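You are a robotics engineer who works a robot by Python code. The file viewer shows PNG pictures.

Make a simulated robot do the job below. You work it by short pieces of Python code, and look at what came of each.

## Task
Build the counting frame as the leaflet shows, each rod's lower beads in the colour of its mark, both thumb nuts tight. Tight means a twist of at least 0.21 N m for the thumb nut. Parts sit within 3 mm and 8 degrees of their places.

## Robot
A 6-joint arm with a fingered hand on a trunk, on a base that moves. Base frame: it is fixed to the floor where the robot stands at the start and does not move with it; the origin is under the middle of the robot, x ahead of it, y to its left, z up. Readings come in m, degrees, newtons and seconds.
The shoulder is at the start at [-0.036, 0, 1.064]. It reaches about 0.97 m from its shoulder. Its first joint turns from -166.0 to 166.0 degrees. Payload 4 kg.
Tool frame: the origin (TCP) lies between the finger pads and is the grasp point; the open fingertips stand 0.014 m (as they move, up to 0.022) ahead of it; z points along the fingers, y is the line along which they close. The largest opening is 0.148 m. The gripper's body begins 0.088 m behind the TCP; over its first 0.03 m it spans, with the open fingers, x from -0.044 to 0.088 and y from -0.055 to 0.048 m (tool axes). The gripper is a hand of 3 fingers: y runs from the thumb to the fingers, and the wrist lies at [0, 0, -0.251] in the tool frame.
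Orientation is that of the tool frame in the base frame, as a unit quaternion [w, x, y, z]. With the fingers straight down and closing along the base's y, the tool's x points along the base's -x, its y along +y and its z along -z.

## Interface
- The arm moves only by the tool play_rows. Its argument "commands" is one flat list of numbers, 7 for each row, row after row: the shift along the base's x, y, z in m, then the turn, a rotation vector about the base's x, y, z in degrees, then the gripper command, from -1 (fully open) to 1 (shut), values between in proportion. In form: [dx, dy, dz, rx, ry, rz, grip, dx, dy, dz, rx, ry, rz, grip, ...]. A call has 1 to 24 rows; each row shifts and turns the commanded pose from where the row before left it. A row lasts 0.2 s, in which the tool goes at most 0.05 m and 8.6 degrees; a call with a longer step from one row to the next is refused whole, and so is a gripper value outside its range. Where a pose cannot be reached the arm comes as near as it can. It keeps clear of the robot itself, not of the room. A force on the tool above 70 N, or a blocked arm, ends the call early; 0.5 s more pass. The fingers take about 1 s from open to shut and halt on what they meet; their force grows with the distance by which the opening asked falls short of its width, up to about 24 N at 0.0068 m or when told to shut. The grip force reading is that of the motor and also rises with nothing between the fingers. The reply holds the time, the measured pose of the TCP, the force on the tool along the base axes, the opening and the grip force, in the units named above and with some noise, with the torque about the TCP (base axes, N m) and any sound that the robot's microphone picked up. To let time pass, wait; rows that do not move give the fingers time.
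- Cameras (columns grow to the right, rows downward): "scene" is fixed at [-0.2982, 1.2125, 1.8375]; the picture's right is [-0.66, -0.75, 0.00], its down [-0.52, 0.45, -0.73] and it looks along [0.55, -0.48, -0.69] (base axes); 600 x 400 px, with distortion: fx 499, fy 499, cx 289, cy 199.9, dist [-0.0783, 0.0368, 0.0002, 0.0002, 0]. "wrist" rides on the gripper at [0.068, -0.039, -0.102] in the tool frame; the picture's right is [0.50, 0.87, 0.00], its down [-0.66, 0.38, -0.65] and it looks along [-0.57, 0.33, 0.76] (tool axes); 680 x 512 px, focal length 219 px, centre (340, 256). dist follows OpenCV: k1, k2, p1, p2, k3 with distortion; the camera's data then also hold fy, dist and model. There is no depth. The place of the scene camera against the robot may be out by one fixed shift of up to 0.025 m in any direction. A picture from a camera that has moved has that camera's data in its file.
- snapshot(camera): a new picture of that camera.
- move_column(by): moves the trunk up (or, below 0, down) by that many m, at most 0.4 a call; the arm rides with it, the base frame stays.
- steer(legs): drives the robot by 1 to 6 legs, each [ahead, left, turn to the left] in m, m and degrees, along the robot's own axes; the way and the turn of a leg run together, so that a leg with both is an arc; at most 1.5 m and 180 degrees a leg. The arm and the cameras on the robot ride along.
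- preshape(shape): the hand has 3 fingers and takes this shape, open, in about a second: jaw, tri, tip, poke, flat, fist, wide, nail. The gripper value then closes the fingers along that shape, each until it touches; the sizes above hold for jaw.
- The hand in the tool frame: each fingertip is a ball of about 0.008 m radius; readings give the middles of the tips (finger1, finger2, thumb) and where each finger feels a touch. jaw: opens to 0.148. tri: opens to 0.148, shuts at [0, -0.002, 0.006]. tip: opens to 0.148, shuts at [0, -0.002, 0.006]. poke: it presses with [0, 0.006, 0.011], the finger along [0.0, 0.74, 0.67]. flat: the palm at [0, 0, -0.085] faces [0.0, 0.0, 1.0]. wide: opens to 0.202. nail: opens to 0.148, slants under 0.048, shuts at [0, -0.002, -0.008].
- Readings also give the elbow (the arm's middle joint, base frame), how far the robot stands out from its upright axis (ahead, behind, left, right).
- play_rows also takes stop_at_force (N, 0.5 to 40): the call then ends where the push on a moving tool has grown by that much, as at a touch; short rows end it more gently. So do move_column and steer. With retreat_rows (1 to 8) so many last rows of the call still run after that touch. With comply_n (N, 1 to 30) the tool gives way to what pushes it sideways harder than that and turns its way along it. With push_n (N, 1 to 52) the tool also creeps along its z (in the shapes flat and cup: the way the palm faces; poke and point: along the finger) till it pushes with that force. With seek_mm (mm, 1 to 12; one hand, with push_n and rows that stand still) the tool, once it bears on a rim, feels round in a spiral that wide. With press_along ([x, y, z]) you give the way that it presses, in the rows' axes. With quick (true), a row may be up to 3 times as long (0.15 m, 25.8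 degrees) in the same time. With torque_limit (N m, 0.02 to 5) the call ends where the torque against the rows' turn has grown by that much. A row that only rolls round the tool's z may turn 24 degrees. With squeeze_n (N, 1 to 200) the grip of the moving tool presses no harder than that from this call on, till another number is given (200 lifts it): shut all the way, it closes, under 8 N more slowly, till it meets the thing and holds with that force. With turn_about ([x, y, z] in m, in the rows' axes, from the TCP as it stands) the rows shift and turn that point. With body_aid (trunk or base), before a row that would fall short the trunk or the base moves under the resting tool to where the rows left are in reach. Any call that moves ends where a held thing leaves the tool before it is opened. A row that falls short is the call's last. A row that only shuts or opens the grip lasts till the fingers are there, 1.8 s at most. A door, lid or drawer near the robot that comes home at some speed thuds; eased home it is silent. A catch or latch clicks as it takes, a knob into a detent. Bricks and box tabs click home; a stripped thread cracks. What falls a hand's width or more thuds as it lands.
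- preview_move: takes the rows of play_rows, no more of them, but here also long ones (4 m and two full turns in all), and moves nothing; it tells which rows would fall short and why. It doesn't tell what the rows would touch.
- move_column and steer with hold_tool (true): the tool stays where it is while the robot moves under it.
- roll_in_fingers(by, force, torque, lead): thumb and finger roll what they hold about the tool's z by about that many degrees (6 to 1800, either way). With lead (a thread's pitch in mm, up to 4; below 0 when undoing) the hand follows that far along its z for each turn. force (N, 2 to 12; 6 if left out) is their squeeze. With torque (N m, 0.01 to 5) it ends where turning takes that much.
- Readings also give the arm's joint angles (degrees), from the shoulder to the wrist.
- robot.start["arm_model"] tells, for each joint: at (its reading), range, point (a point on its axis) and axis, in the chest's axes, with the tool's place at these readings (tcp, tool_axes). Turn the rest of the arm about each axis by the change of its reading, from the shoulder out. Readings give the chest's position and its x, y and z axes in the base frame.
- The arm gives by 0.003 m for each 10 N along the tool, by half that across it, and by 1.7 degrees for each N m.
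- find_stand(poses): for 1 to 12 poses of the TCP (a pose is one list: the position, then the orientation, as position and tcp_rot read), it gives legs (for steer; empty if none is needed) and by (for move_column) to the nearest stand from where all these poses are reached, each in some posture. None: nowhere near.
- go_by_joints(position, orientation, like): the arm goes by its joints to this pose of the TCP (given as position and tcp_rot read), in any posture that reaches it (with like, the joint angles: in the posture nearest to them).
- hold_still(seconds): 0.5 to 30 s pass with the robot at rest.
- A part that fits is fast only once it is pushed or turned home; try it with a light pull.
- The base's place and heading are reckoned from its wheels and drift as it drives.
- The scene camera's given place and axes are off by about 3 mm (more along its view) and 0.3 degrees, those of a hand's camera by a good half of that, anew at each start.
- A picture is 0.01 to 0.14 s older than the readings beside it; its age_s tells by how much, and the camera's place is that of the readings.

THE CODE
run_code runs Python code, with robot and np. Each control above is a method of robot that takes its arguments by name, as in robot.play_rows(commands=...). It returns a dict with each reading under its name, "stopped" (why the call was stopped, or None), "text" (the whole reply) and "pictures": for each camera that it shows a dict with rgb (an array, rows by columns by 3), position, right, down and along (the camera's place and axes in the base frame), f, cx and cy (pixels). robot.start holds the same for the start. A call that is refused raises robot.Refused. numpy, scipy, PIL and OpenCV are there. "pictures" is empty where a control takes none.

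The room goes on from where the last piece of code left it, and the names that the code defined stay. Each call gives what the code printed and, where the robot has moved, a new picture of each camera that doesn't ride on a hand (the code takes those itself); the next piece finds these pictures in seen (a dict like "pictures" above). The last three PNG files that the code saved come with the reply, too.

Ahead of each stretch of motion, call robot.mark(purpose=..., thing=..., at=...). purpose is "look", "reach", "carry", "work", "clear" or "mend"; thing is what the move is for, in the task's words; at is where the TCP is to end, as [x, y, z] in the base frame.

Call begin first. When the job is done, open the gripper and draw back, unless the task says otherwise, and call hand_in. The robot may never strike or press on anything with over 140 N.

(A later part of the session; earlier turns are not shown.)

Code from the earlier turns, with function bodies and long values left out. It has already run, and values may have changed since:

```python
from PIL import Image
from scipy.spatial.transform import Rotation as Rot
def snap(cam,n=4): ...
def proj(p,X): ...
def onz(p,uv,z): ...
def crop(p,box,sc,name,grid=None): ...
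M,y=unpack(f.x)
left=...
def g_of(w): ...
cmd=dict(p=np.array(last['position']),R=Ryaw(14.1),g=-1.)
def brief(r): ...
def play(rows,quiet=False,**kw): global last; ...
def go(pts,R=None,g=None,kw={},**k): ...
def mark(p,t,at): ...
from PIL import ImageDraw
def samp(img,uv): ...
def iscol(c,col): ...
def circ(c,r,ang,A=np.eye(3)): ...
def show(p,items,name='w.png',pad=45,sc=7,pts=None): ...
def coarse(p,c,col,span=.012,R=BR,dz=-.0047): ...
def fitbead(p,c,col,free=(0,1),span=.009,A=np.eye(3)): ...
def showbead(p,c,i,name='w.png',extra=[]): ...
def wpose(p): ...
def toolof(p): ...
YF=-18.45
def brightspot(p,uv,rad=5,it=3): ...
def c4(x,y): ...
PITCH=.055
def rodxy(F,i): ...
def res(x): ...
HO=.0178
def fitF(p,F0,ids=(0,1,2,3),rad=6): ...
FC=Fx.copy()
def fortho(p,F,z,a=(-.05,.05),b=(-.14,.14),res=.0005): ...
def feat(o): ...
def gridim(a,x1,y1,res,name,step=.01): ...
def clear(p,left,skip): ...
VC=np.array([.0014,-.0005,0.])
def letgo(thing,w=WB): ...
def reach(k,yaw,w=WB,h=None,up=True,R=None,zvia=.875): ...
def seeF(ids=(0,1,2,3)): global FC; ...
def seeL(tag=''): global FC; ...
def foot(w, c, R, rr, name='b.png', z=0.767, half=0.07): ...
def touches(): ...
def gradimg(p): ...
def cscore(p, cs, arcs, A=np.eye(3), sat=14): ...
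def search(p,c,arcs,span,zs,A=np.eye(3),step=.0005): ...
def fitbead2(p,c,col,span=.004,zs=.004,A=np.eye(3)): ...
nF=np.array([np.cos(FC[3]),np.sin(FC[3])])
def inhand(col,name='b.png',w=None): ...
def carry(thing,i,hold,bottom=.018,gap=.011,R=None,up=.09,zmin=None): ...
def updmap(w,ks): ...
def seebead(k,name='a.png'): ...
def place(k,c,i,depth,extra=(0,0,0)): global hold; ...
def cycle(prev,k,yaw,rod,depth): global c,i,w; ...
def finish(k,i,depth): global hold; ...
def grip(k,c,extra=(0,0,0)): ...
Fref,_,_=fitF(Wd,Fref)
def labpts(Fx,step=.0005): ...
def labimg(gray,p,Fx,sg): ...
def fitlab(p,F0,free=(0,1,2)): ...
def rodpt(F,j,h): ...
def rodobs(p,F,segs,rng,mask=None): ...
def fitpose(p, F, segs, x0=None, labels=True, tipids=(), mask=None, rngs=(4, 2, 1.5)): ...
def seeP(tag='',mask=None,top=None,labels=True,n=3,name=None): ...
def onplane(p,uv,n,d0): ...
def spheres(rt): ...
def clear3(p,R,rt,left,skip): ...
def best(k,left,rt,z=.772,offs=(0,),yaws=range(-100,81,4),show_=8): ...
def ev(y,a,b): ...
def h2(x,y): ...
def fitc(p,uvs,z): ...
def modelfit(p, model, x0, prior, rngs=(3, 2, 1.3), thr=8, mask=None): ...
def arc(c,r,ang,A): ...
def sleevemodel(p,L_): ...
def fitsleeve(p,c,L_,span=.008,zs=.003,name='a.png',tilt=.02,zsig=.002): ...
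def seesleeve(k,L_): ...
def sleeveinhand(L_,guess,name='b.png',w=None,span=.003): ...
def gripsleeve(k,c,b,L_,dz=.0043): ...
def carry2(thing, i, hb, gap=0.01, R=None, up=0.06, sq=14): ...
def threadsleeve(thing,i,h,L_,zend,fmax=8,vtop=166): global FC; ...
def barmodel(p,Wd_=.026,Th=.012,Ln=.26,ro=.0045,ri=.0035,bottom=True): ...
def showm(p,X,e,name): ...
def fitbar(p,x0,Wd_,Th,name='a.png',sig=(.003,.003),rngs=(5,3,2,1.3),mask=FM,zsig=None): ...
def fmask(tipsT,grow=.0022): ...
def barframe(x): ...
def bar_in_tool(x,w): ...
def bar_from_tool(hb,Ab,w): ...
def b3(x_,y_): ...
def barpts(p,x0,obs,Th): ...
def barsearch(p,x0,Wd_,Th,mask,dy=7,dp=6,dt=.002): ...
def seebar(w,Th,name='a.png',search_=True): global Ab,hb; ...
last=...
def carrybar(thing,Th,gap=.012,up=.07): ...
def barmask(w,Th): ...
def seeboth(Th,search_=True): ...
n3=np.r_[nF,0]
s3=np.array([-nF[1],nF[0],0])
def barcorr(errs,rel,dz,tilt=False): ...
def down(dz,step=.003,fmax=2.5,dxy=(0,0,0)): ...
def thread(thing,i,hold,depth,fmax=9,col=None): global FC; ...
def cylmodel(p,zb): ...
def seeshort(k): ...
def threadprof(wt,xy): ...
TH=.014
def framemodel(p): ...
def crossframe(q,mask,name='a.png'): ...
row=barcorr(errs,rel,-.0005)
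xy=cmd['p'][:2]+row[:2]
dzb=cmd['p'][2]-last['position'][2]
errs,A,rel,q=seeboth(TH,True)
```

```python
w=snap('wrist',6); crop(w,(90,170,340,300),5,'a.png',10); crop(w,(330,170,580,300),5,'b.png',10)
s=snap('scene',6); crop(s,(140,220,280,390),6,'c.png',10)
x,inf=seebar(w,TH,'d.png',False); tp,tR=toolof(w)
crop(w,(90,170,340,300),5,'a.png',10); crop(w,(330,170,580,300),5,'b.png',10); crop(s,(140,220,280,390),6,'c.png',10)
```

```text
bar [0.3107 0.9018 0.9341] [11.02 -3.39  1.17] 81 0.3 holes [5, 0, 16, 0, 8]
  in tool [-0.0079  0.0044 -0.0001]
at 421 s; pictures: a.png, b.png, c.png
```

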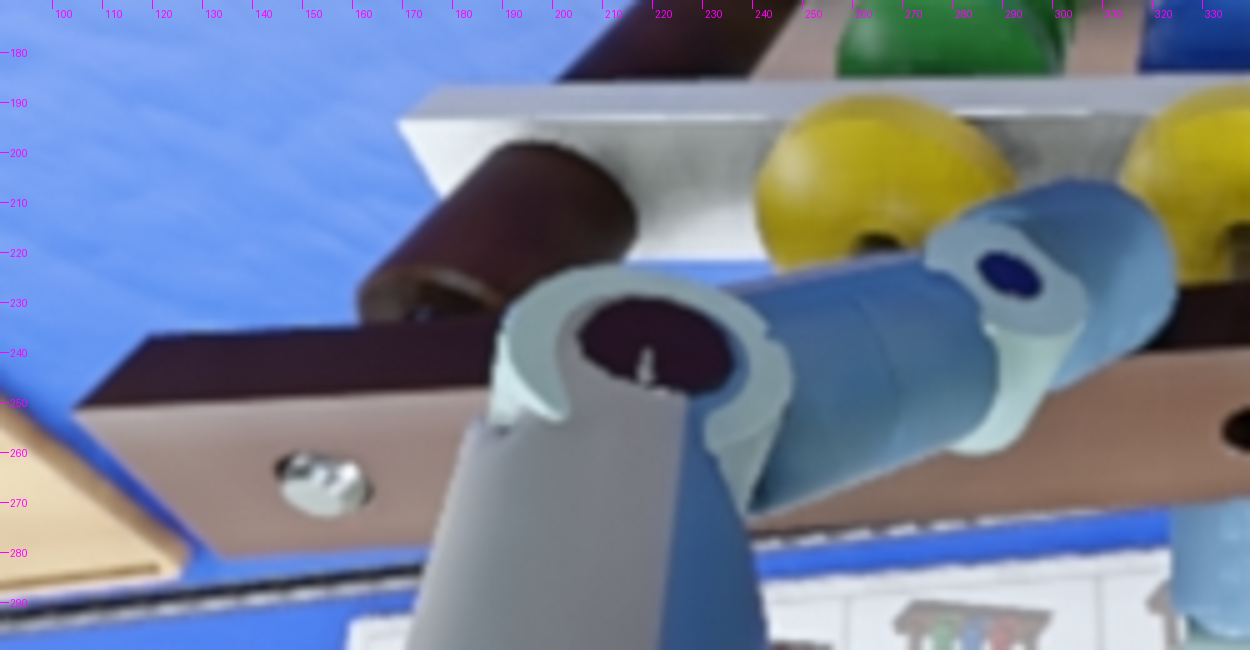

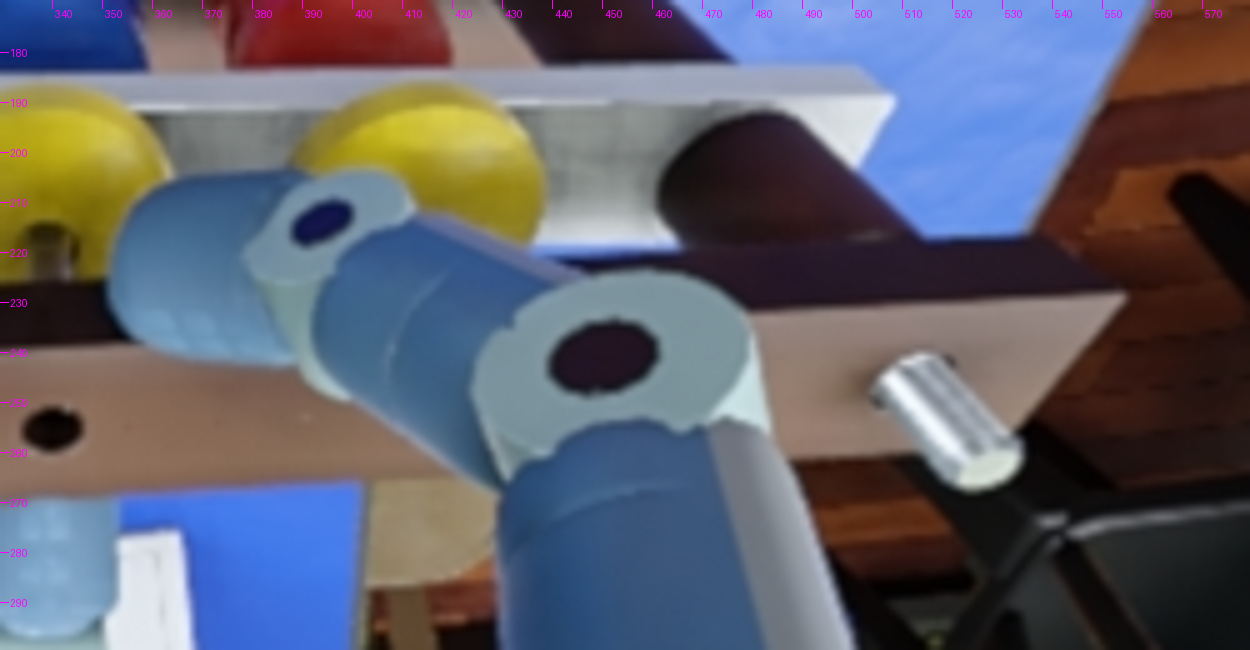

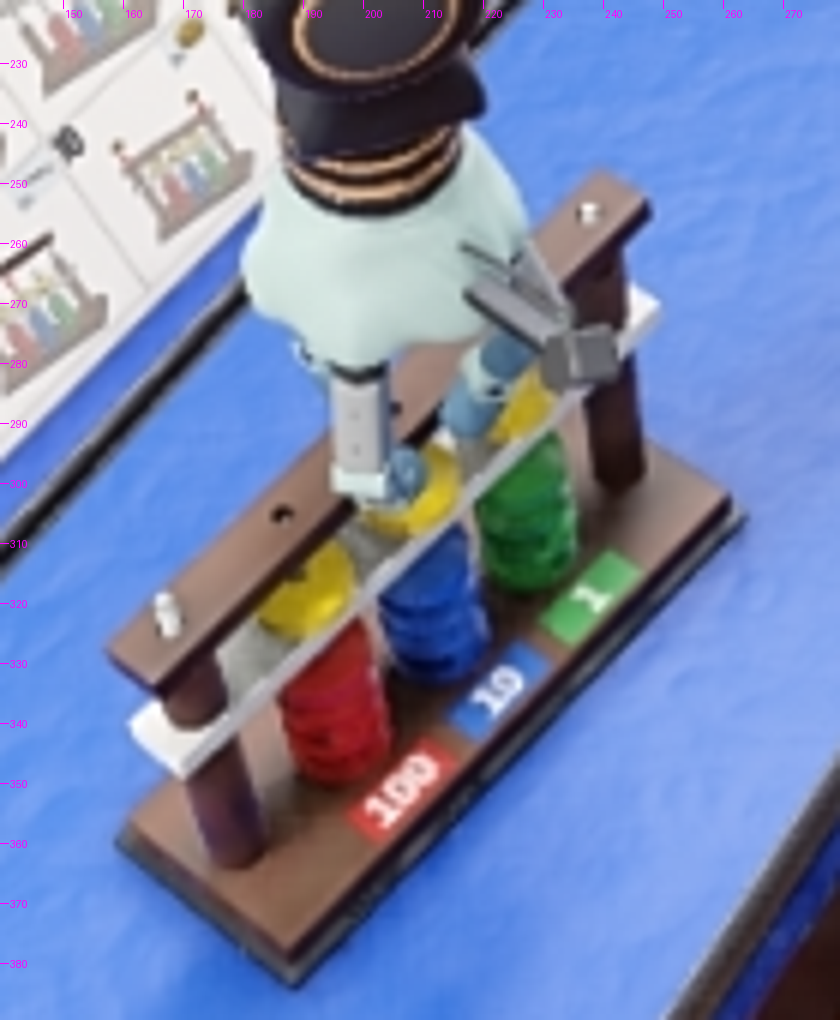

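```python
w=snap('wrist',10); x,inf=seebar(w,TH,'d.png',False); A=barframe(x)
def zoomrod(w,j,x,name,sc=22):
    A=barframe(x); c=x[:3]+A[:,1]*PITCH*(j-2); uv=proj(w,c)[0]; u0,v0=int(uv[0])-22,int(uv[1])-14
    im=crop(w,(u0,v0,u0+52,v0+40),sc,name,5); d=ImageDraw.Draw(im)
    for p_ in proj(w,circ(c,.0045,np.linspace(0,6.28,40),A)):
        a,b=(p_[0]-u0+.5)*sc,(p_[1]-v0+.5)*sc; d.ellipse([a-2,b-2,a+2,b+2],fill=(0,255,0))
    im.save(name)
zoomrod(w,0,x,'a.png'); zoomrod(w,4,x,'b.png')
r=robot.hold_still(seconds=1.0); print(r['text'])
```

```text
bar [0.3107 0.9018 0.9341] [11.01 -3.39  1.23] 81 0.26 holes [4, 0, 16, 0, 7]
  in tool [-0.0079  0.0044 -0.0001]
time_s: 422.2
position: [0.3018, 0.9006, 0.9328]
tcp_rot: [0.018, 0.169, 0.985, 0.014]
force: [0.5, 0.1, 0.6]
mean force: [-0.2, 0.05, 0.27]
moment: [-0.01, 0.01, 0.02]
width: 0.0296
gripper_force: 4.9
shape: tri
fingertips: [[0.0161, 0.0083, 0.004], [-0.0245, 0.013, 0.0068], [-0.0007, -0.0189, 0.0051]]
touch: [[0.01, 0.0107, 0.0055], [-0.0202, 0.0108, 0.0052], [-0.0044, -0.0161, 0.0043]]
joint angles: [-51.4, 45.4, 0.0, 84.6, -6.7, 45.6, -0.5]
elbow: [0.1855, 0.6343, 1.3895]
trunk travel left (down, up): [-0.315, 0.002]
robot x, y, heading: [0.0539, 0.3644, 14.1]
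stands out: [0.435, 0.26, 0.517, 0.26]
chest position: [0.0202, 0.359, 1.1699]
chest axes: [[0.9673, 0.2437, -0.0711], [-0.2443, 0.9697, 0.0], [0.0689, 0.0174, 0.9975]]
stops so far: 1
at 422 s; pictures: scene, d.png, a.png, b.png
```

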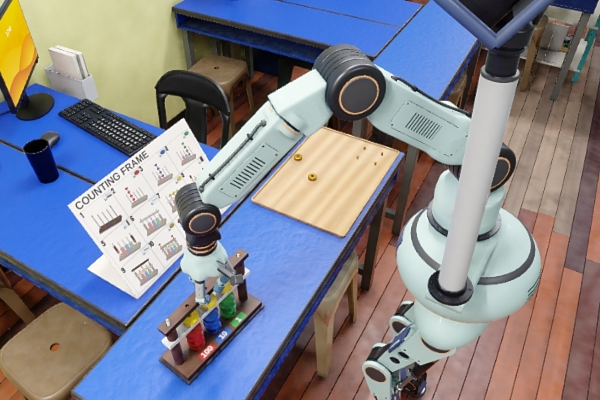

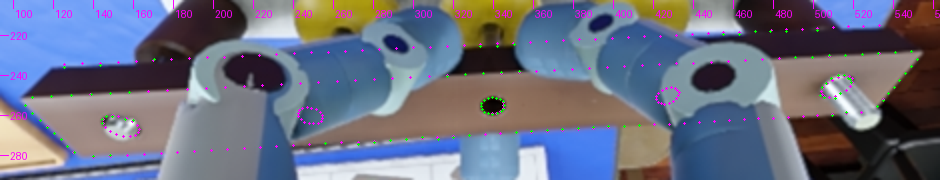

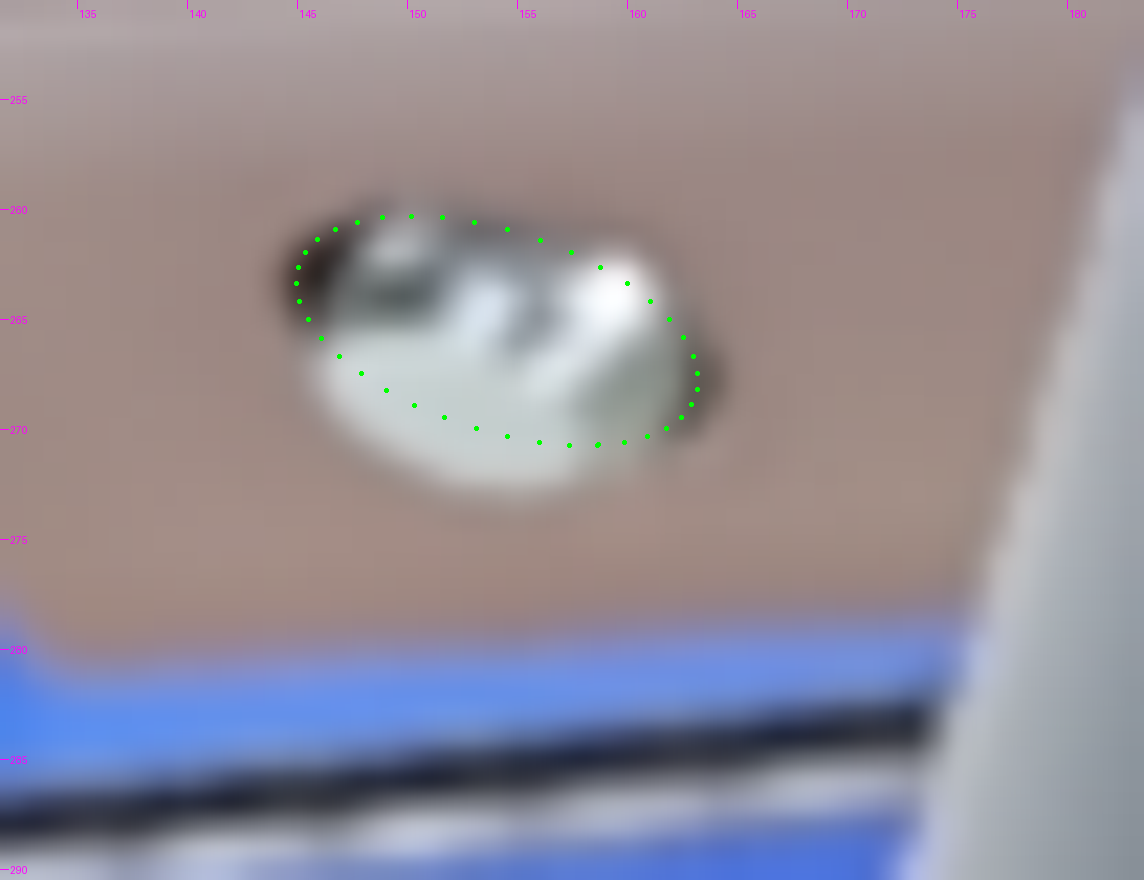

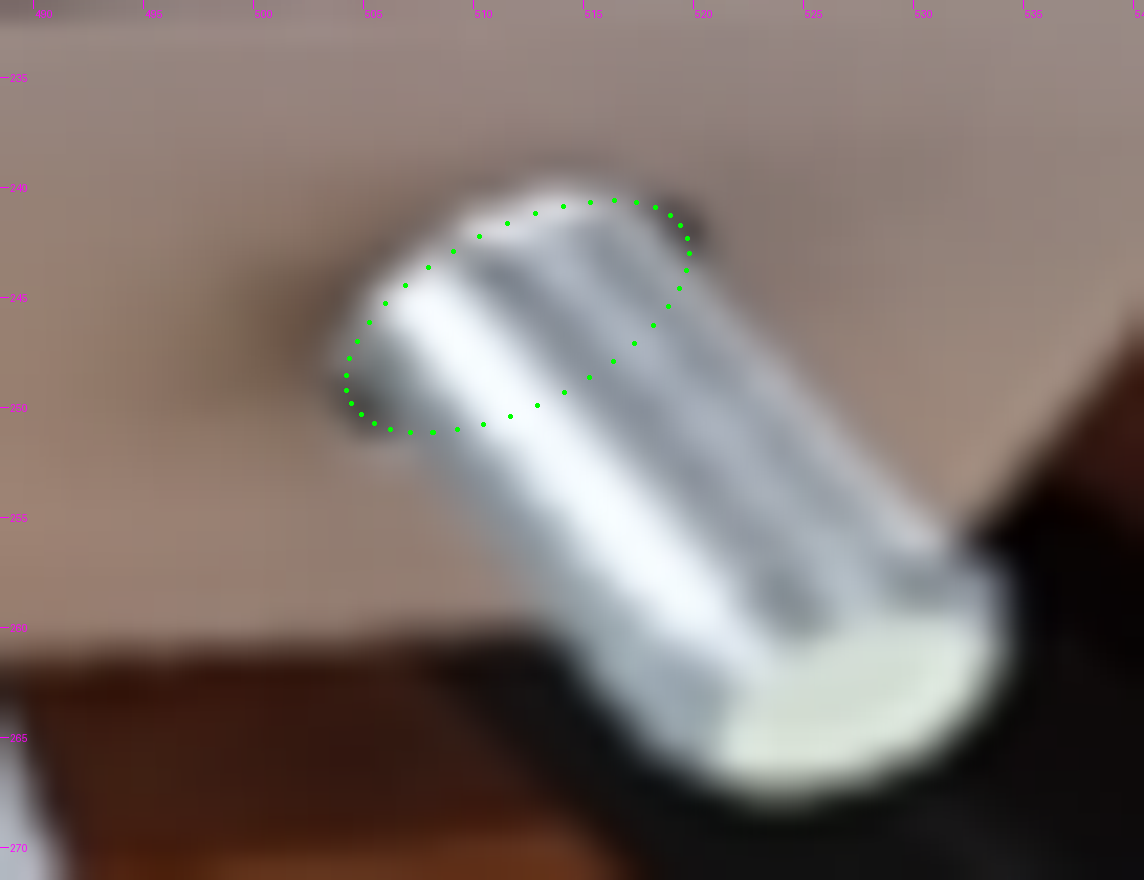

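```python
mark('mend','top rail',cmd['p']-[0,0,.006])
xy=cmd['p'][:2]-.0013*nF; dzb=cmd['p'][2]-last['position'][2]
play([np.r_[-.0013*n3,n3*1.2,1],np.r_[0,0,-.001,n3*1.2,1],np.r_[0,0,-.002,n3*1.0,1],np.r_[0,0,-.002,0,0,0,1]],stop_at_force=3)
if last['stopped']: cmd['p']=np.r_[xy,last['position'][2]+dzb]
w=snap('wrist',4); x,inf=seebar(w,TH,'a.png',True); zoomrod(w,0,x,'b.png',14); print(last['fingertips'])
```

```text
t 423.6 p [0.3014, 0.9004, 0.9323] yaw -19.3 F [0.3, 0.6, 0.5] M [-0.02, -0.05, 0.03] w 0.0293 gf 4.9 dp [0. 0. 0.] stop: stopped in row 4: the force on the tool changed by as much as was asked; the commanded pose now lies on the row's line, as far along as the tool got
   touch: [[0.0104, 0.0109, 0.0046], [-0.0204, 0.0111, 0.0056], [-0.0051, -0.0162, 0.0048]] | joints allow a turn about the tool's z of: [170.0, -170.0] | stopped in row 4: the force on the tool changed by as much as was asked; the commanded pose now lies on the row's line, as far along as the tool got
bar [0.3114 0.9019 0.9344] [11.21 -3.29  1.19] 83 0.17 holes [1, 0, 16, 0, 8]
  in tool [-0.008   0.0054 -0.0006]
[[0.0161, 0.0083, 0.004], [-0.025, 0.0146, 0.0061], [-0.0007, -0.0189, 0.0051]]
at 424 s; pictures: scene, a.png, b.png
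```

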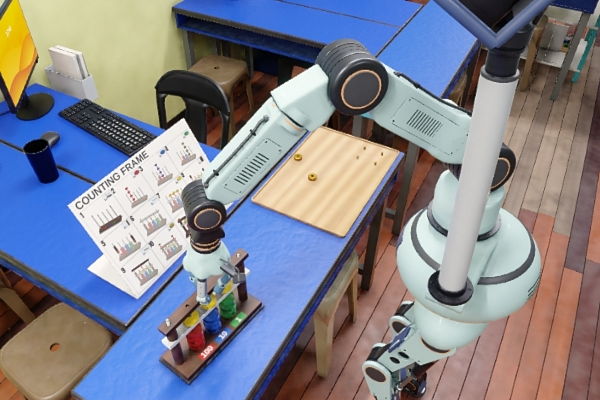

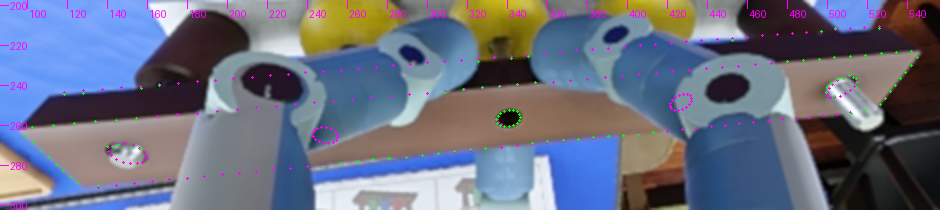

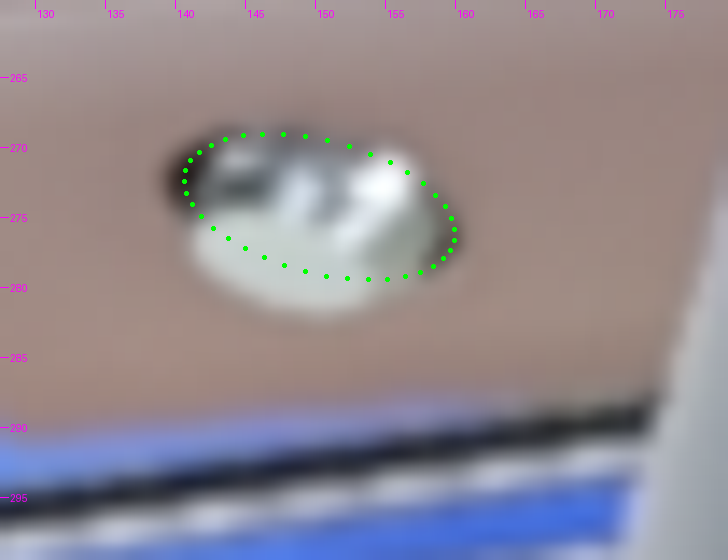

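```python
T=np.r_[rodxy(FC,0)+.0095*nF,FC[2]+HO+.014+.005]; mark('mend','top rail',np.r_[T[:2],FC[2]+.0144])
play([0,0,0,0,0,0,g_of(.045)],quiet=True); p_=cmd['p']
go([np.r_[p_[:2],T[2]+.003],np.r_[T[:2],T[2]+.003],T],YF,g_of(.020),rad=.012,v=.025,turn=(.2,.9),gr=(.35,.7),ramp=2,kw=dict(quiet=True)); brief(last); print(last['fingertips'])
w=snap('wrist',5); crop(w,(240,110,640,330),3,'a.png',10); crop(w,(300,190,390,280),10,'b.png',5)
```

```text
t 426.9 p [0.341, 0.7966, 0.9608] yaw -18.3 F [0.3, 0.2, 0.0] M [0.02, 0.01, -0.01] w 0.0196 gf 0.1 dp [-0.0022  0.0009  0.002 ] stop: None
   joints allow a turn about the tool's z of: [180.0, -160.0]
[[0.0144, 0.0083, 0.006], [-0.0144, 0.0084, 0.0058], [0.0003, -0.0186, 0.0062]]
at 427 s; pictures: scene, a.png, b.png
```

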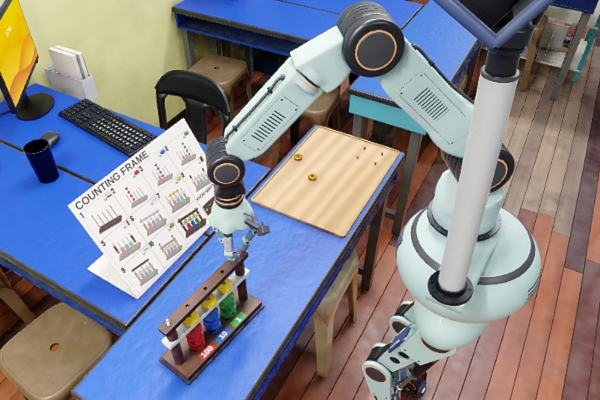

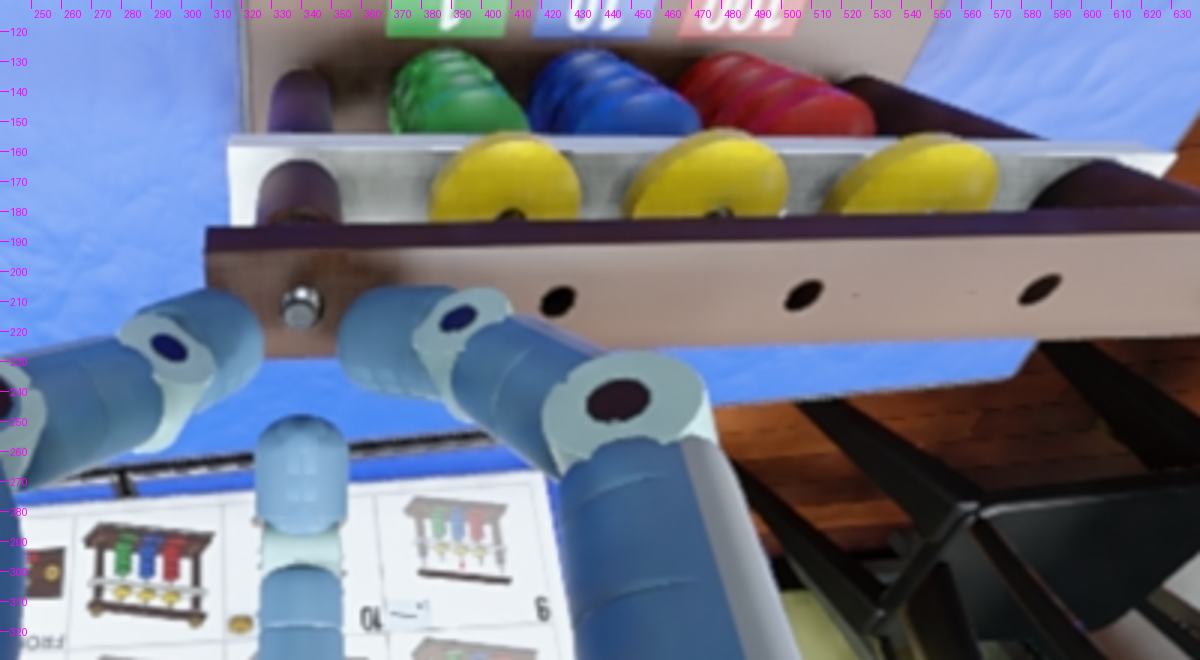

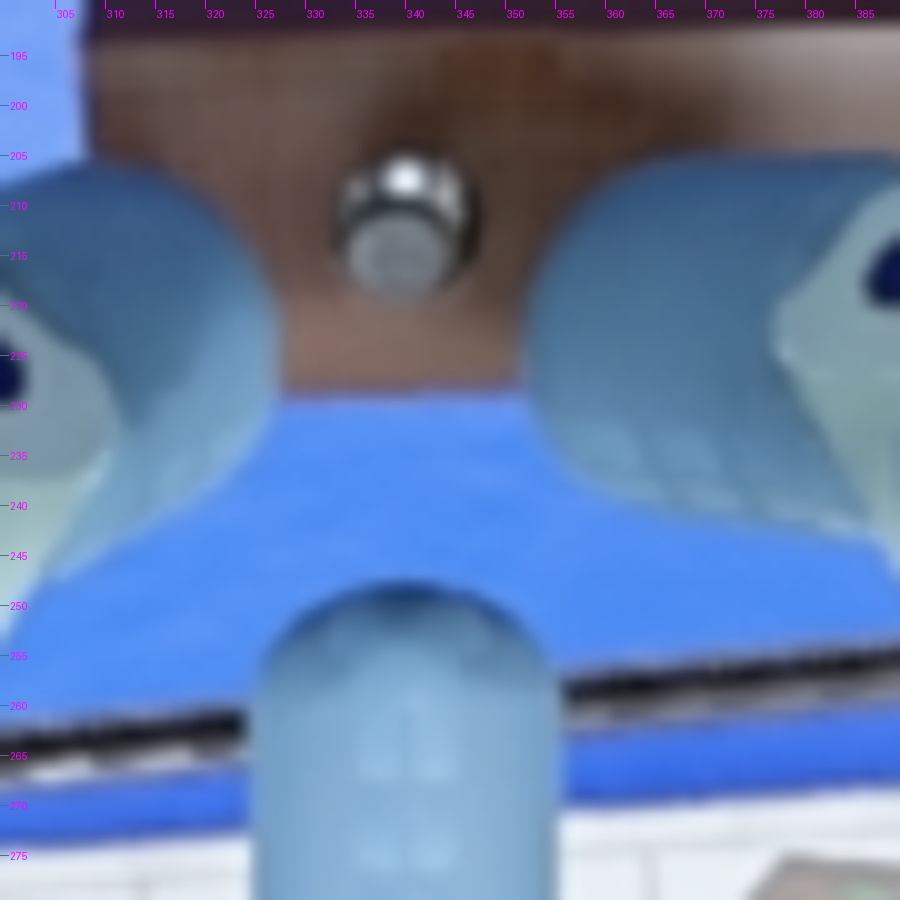

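```python
tp,tR=toolof(w); off=cmd['p']-tp
P=onz(w,(339.3,215.2),FC[2]+HO-off[2]); print((np.ravel(P)-tp)@n3,(np.ravel(P)-tp)@s3,(np.ravel(P)-tp)[2],[((tR@np.array(t))@n3,(tR@np.array(t))@s3) for t in last['fingertips']])
down(.024,step=.003,fmax=7)
w=snap('wrist',5); crop(w,(240,110,640,330),3,'a.png',10); crop(w,(300,190,390,280),10,'b.png',5); print(last['fingertips'])
```

```text
-0.007981044469485802 -0.0004264721401026376 -0.019000000000000017 [(np.float64(-0.008394577611553692), np.float64(0.014360781543772815)), (np.float64(0.016679090164597364), np.float64(0.00019211961689569223)), (np.float64(-0.009455887587521594), np.float64(-0.01599383524405444))]
t 428.9 p [0.3388, 0.7963, 0.9406] yaw -18.3 F [-0.2, 0.8, 6.6] M [-0.03, 0.1, 0.0] w 0.0201 gf 0.1 dp [-0.0044  0.0006  0.0058] stop: None
   touch: [[0.0134, 0.0072, 0.015], -, [0.0, -0.0194, 0.0146]] | joints allow a turn about the tool's z of: [180.0, -160.0]
[[0.0142, 0.0095, 0.0064], [-0.0144, 0.0084, 0.0058], [0.0003, -0.0186, 0.0062]]
at 429 s; pictures: scene, a.png, b.png
```

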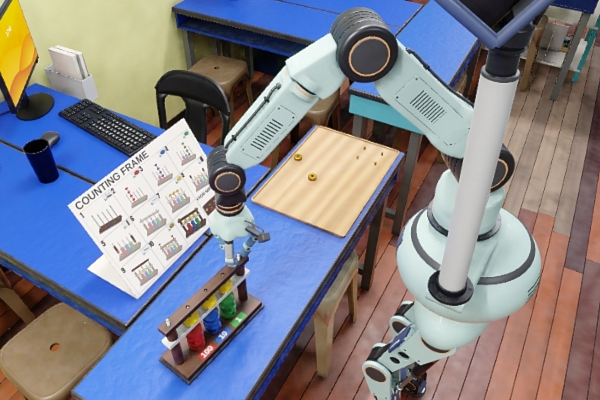

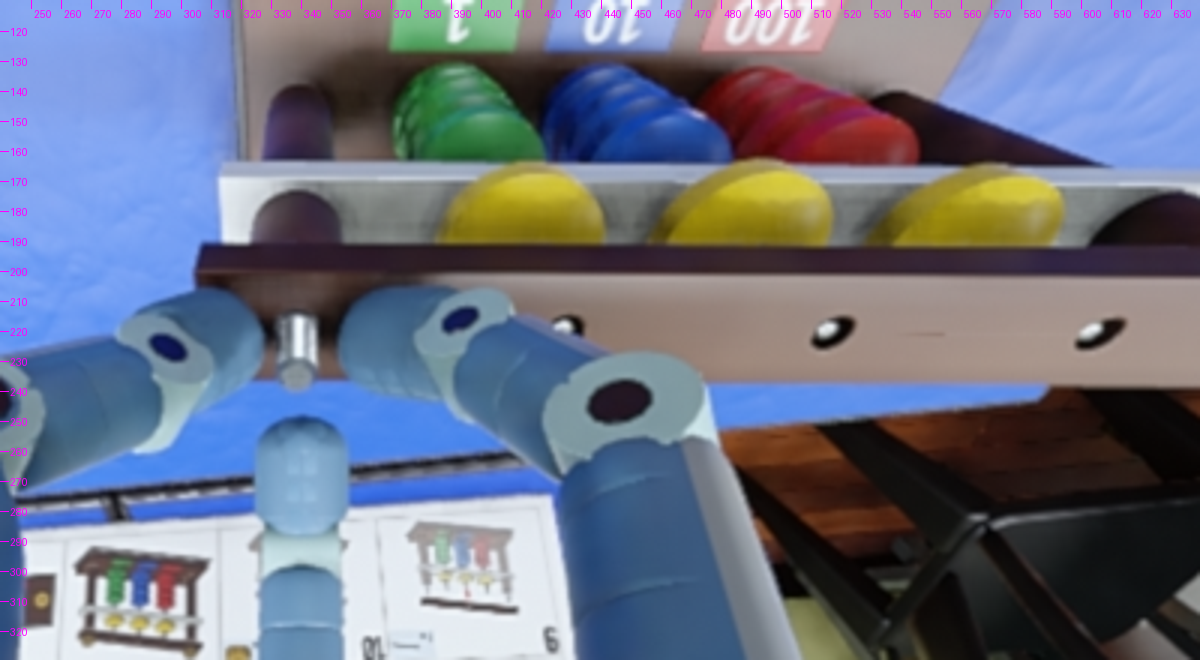

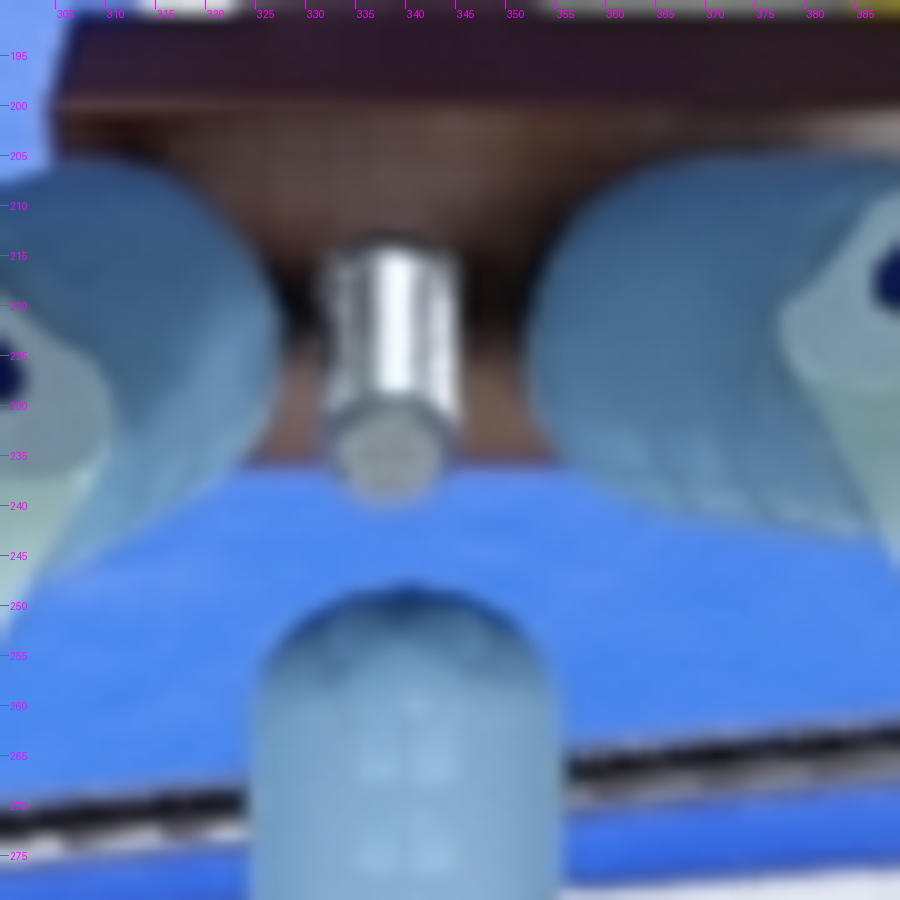

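```python
ZRAIL=last['position'][2]-.0146; print(ZRAIL)
M['N2'][:2]=[.5685,.3325]
reach('N2',YF,w=.060,h=.815)
r=robot.preshape(shape='tip'); last=r; cmd['g']=-1; print(r['text'])
w=snap('wrist',5); uv=proj(w,np.r_[M['N2'][:2],.765])[0]; crop(w,(int(uv[0])-40,int(uv[1])-35,int(uv[0])+40,int(uv[1])+35),12,'a.png',5); Image.fromarray(w['rgb']).save('b.png')
```

```text
0.926
t 432.6 p [0.5668, 0.3335, 0.8171] yaw -18.3 F [-0.5, 0.4, 0.6] M [0.04, 0.01, -0.01] w 0.0601 gf 0.0 dp [-0.0017  0.001   0.0021] stop: None
   joints allow a turn about the tool's z of: [250.0, -90.0]
time_s: 433.5
position: [0.5669, 0.3337, 0.8174]
tcp_rot: [0.0, 0.159, 0.987, 0.001]
force: [0.1, 0.3, 0.0]
moment: [-0.02, -0.01, 0.03]
width: 0.1423
gripper_force: 0.1
shape: tip
fingertips: [[0.0702, 0.0394, 0.006], [-0.07, 0.0399, 0.0061], [0.0004, -0.0807, 0.0068]]
joint angles: [17.4, 49.9, 0.0, 98.7, 2.8, 27.5, -77.3]
elbow: [0.372, 0.3512, 1.3609]
trunk travel left (down, up): [-0.315, 0.002]
robot x, y, heading: [0.0539, 0.3644, 14.1]
stands out: [0.577, 0.26, 0.364, 0.26]
chest position: [0.0203, 0.359, 1.1699]
chest axes: [[0.9672, 0.2437, -0.0711], [-0.2443, 0.9697, 0.0], [0.069, 0.0174, 0.9975]]
stops so far: 1
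at 433 s; pictures: scene, a.png, b.png
```

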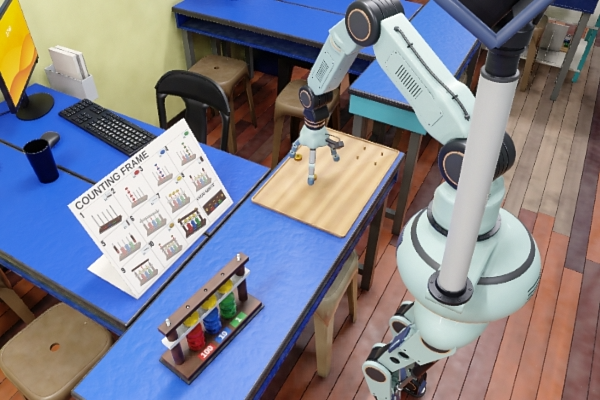

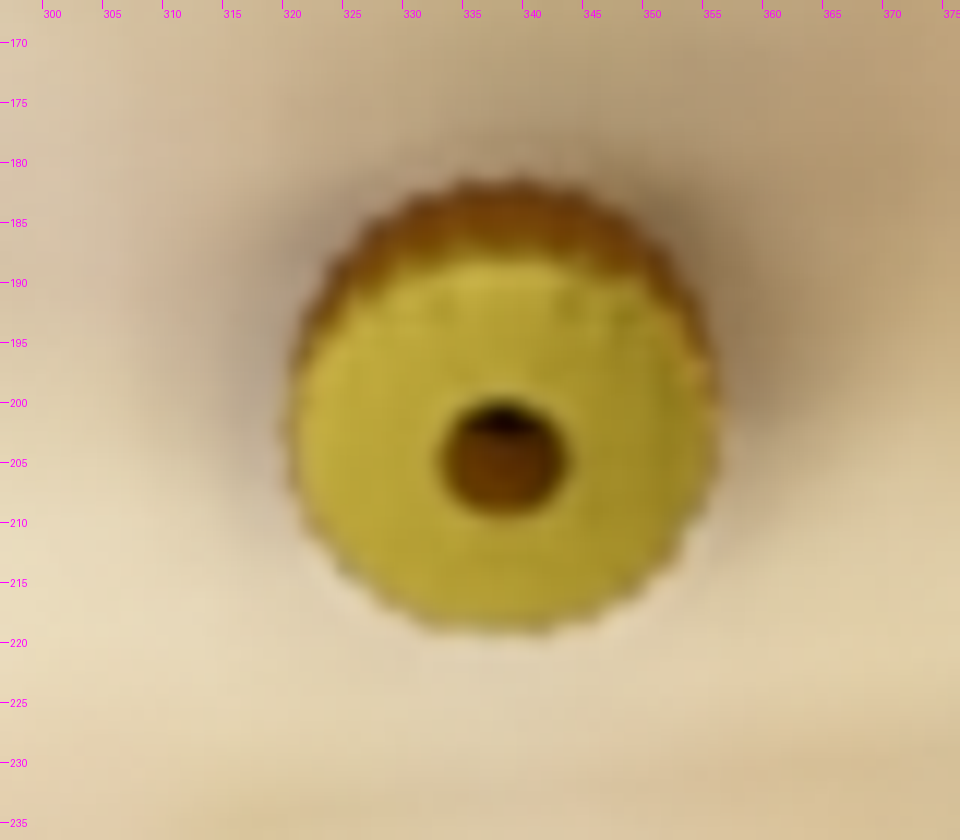

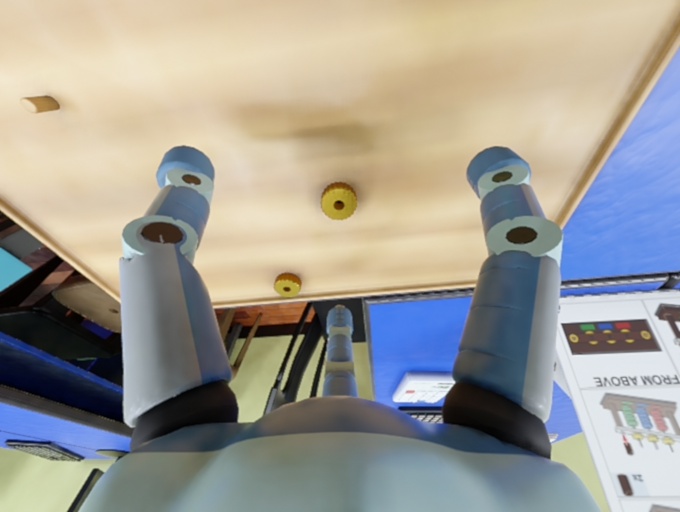

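```python
def seenut(k,w=None,name='a.png',span=.008):
    w=w or snap('wrist',4); tp,tR=toolof(w); off=cmd['p']-tp; zt=tp[2]+.7555-last['position'][2]
    c0,s=search(w,np.r_[(M[k]-off)[:2],zt+.012],[(.0135,0,48,1),(.004,0,24,1)],span,0)
    m=cylmodel(w,zt); x,inf=modelfit(w,m,np.r_[c0[:2],.012,.0138,.004],lambda y:[],rngs=(4,3,2,1.5)); print(k,x[:2]+off[:2],'H,R,r',x[2:],inf['n'],inf['med'],'floor cmd',zt+off[2]); show(w,[m(x)[0]],name,pad=15,pts=inf['e'])
    return np.r_[x[:2]+off[:2],zt+off[2]+x[2]],x,inf
c2,x,inf=seenut('N2',w); c1,x1,inf=seenut('N1',w,'b.png')
```

```text
N2 [0.5699 0.3317] H,R,r [0.0116 0.0136 0.004 ] 80 0.25 floor cmd 0.7531
N1 [0.6778 0.2968] H,R,r [0.0104 0.0142 0.0037] 89 0.16 floor cmd 0.7531
at 433 s; pictures: a.png, b.png
```

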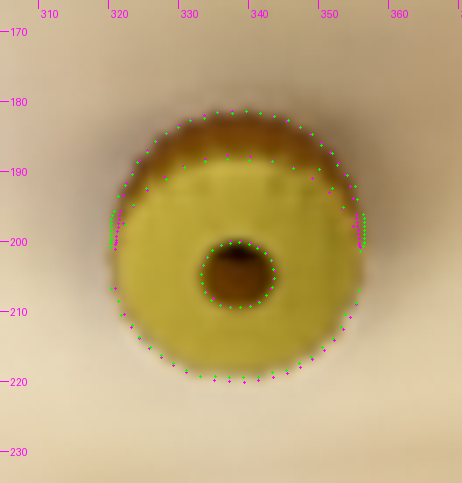

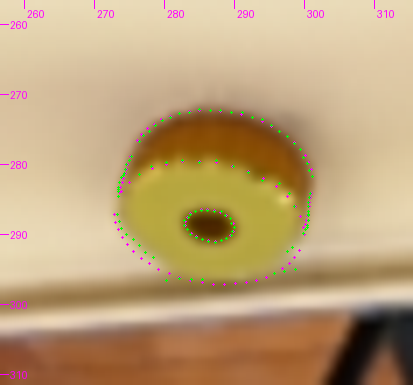

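```python
M['N2'][:2]=c2[:2]; M['N1'][:2]=c1[:2]
T=np.r_[c2[:2]-(cmd['R']@VC*.6)[:2],.783]
go([T],g=g_of(.040),n=5,gr=(0,.7),ramp=1.5); print(last['fingertips'])
c2,x,inf=seenut('N2',span=.004); print(c2[:2]-cmd['p'][:2])
```

```text
t 435.0 p [0.5677, 0.3325, 0.7856] yaw -18.3 F [-0.4, -0.8, 0.3] M [0.02, -0.01, -0.02] w 0.0736 gf 0.2 dp [-0.0031  0.0008  0.0026] stop: None
   joints allow a turn about the tool's z of: [250.0, -90.0]
[[0.0335, 0.02, 0.0061], [-0.034, 0.0203, 0.0061], [0.0005, -0.0503, 0.0063]]
N2 [0.5716 0.3324] H,R,r [0.0095 0.0141 0.0037] 88 0.24 floor cmd 0.7528999999999999
[0.0008 0.0008]
at 435 s; pictures: scene, a.png
```

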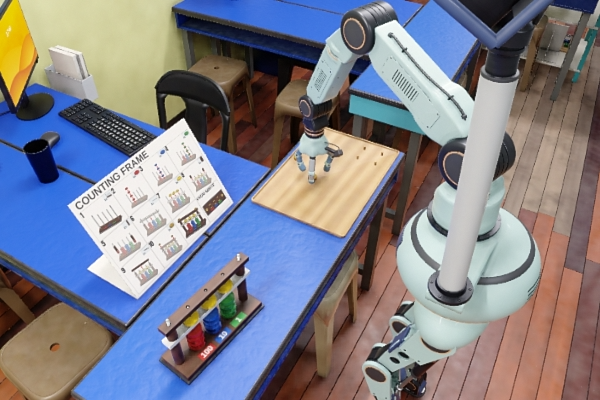

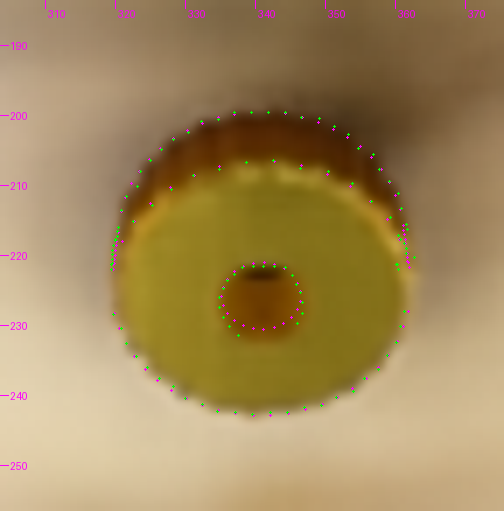

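```python
e=c2[:2]-cmd['p'][:2]-(cmd['R']@VC*.6)[:2]; print(e)
down(.0155,step=.003,fmax=2.5,dxy=np.r_[e*.7,0]); print(last['fingertips'])
c2,x,inf=seenut('N2',span=.004); print(c2[:2]-cmd['p'][:2])
```

```text
[0.0017 0.0008]
t 436.9 p [0.5683, 0.3341, 0.7706] yaw -18.3 F [0.2, 0.8, 1.0] M [0.02, -0.01, -0.03] w 0.0399 gf 0.1 dp [-0.0037  0.0019  0.0031] stop: None
   touch: [-, -, [-0.0007, -0.0303, 0.0146]] | joints allow a turn about the tool's z of: [250.0, -90.0]
[[0.0241, 0.0147, 0.0061], [-0.0244, 0.0142, 0.006], [0.0005, -0.0286, 0.0059]]
N2 [0.5719 0.3326] H,R,r [0.0103 0.0141 0.0038] 89 0.29 floor cmd 0.7523999999999996
[-0.0001  0.0004]
at 437 s; pictures: scene, a.png
```

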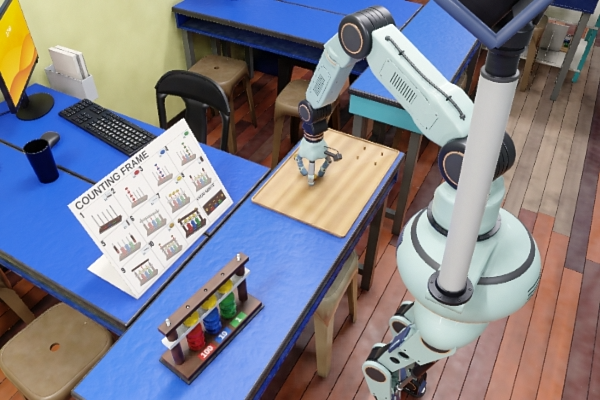

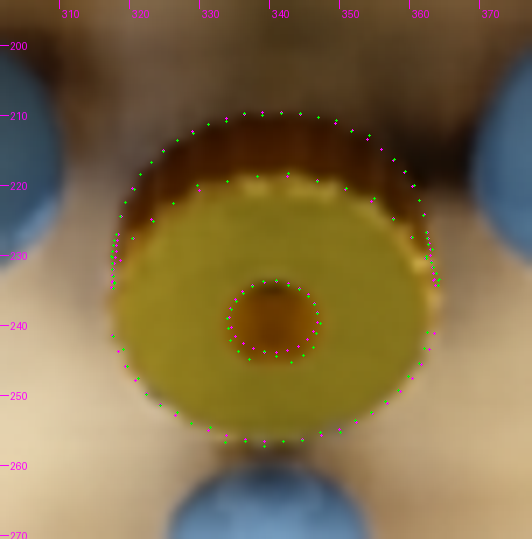

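```python
play([[0,0,0,0,0,0,1]],squeeze_n=8,quiet=True); play([[0,0,0,0,0,0,1]]*2); print(last['fingertips'])
HN=.0112
def nutmodel(p,H=HN,R_=.014):
    def m(x):
        c=x[:3]; A=Rot.from_rotvec([x[3],x[4],0]).as_matrix(); az=A[:,2]; v=A.T@(p['position']-c); a0=np.arctan2(v[1],v[0])
        parts=[arc(c-az*.0005,R_-.0002,a0+np.linspace(0,2*np.pi,60,endpoint=False),A),arc(c,.004,np.linspace(0,6.28,24),A),arc(c-az*(H-.0005),R_,a0+np.linspace(-1.2,1.2,24),A)]
        X=np.vstack([q_[0] for q_ in parts]); return X,np.vstack([q_[1] for q_ in parts]),np.ones(len(X))
    return m
def nutinhand(guess,w=None,name='b.png',zsig=.001,tilt=.03):
    w=w or snap('wrist',4); tp,tR=toolof(w); c0=tp+tR@guess; mk=fmask(last['fingertips'],-.0012)
    c,s=search(w,c0,[(.0138,-.0005,48,1),(.004,0,24,1)],.003,0); m=nutmodel(w)
    x,inf=modelfit(w,m,np.r_[c,0,0],lambda y:np.r_[y[3:]/tilt,(y[2]-c0[2])/zsig]*.3,rngs=(2.5,1.5,1.2),mask=mk); show(w,[m(x)[0]],name,pad=20,pts=inf['e'])
    h=tR.T@(x[:3]-tp); print('nut top in tool',h,'tilt',np.degrees(x[3:]).round(1),inf['n'],inf['med']); return h,x,w
def tipcentre():
    P=np.array(last['fingertips'])[:,:2]; A=2*(P[1:]-P[0]); c=np.linalg.solve(A,(P[1:]**2).sum(1)-(P[0]**2).sum()); return c,np.linalg.norm(P[0]-c)
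print(tipcentre()); hn,x,w=nutinhand(np.r_[VC[:2]*.5,.0035])
```

```text
t 438.2 p [0.5681, 0.3341, 0.7703] yaw -18.3 F [0.4, 0.0, 1.3] M [-0.06, 0.01, -0.04] w 0.0244 gf 8.5 dp [-0.0039  0.0019  0.0028] stop: None
   mean force: [-0.28, -0.75, 1.93] | touch: [[0.0125, 0.007, 0.0055], [-0.0116, 0.0054, 0.0048], [0.0015, -0.0142, 0.0066]] | joints allow a turn about the tool's z of: [250.0, -90.0]
[[0.0169, 0.0095, 0.0049], [-0.016, 0.0103, 0.0047], [-0.001, -0.0185, 0.0061]]
(array([0.0002, 0.0004]), np.float64(0.01898092104250454))
nut top in tool [0.0006 0.0007 0.0029] tilt [-0.2 -0.3] 51 0.3
at 438 s; pictures: scene, b.png
```

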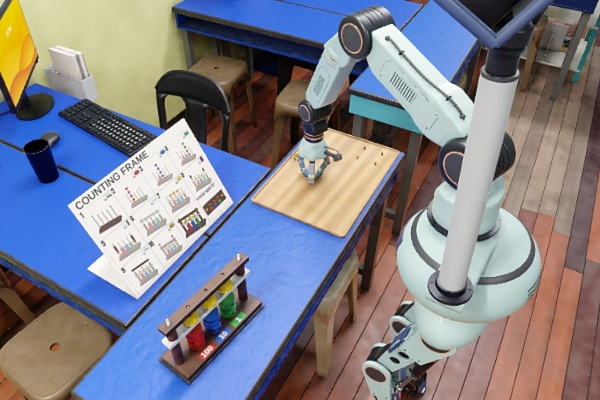

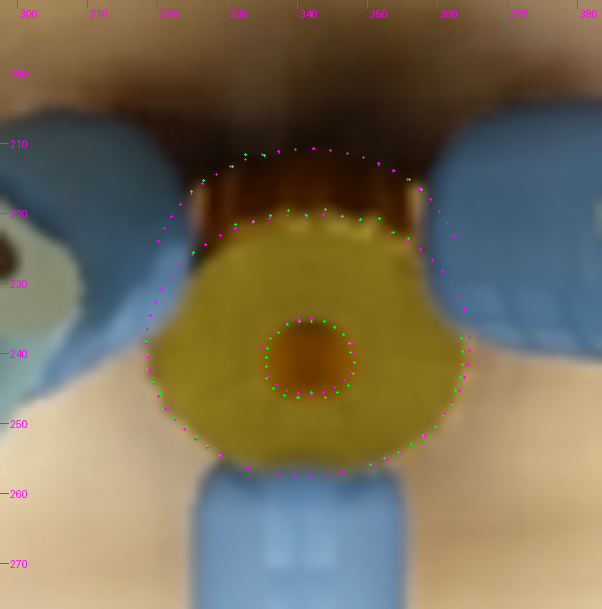

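```python
left.discard('N2')
carry2('thumb nut',0,hn+[0,0,HN],gap=.009,sq=8); print(last['fingertips'],tipcentre())
def seerail(name='a.png',w=None,nut=True,z0=None):
    w=w or snap('wrist',5); tp,tR=toolof(w); off=cmd['p']-tp; mk=fmask(last['fingertips'],0)
    if nut: mk[206:270,312:370]=True
    x0=np.r_[(FC[:3]-off)[:2],tp[2]+ZRAIL-last['position'][2],Fref[3],0,0]
    x=barsearch(w,x0,.026,TH,mk,dy=.8,dp=.5,dt=.0035); x,inf=fitbar(w,x,.026,TH,name,mask=mk,sig=(.006,.004),rngs=(3,2,1.3,1.2)); return x,w
x,w=seerail(); tp,tR=toolof(w); A=barframe(x); rod=x[:3]-A[:,1]*.11
hn,xn,_=nutinhand(hn,w); d=xn[:3]-rod; print('nut - rod hole n,s,z',d@n3,d@s3,d[2],'rail z vs expected',x[2]-(tp[2]+ZRAIL-last['position'][2])); crop(w,(290,170,390,270),9,'c.png',5)
```

```text
t 442.0 p [0.33, 0.7926, 0.9646] yaw -18.3 F [0.0, -0.7, -0.2] M [-0.01, 0.01, 0.0] w 0.0243 gf 7.5 dp [-0.0042 -0.0003  0.0017] stop: None
   touch: [[0.0134, 0.0068, 0.005], [-0.0114, 0.0057, 0.0047], [0.0007, -0.0133, 0.0061]] | joints allow a turn about the tool's z of: [180.0, -160.0]
[[0.0169, 0.0103, 0.0059], [-0.0156, 0.0092, 0.0047], [-0.001, -0.0185, 0.0061]] (array([0.001 , 0.0002]), np.float64(0.018840519454283795))
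bar [0.3122 0.906  0.9232] [11.7   1.19 -0.97] 147 0.12 holes [0, 0, 14, 14, 9]
nut top in tool [-0.0007  0.0014  0.0047] tilt [-0.9 -1.4] 65 0.28
nut - rod hole n,s,z -0.004219747823424837 -0.003639951254998675 0.04004663580439083 rail z vs expected -0.0038292427813469976
at 442 s; pictures: scene, a.png, b.png, c.png
```

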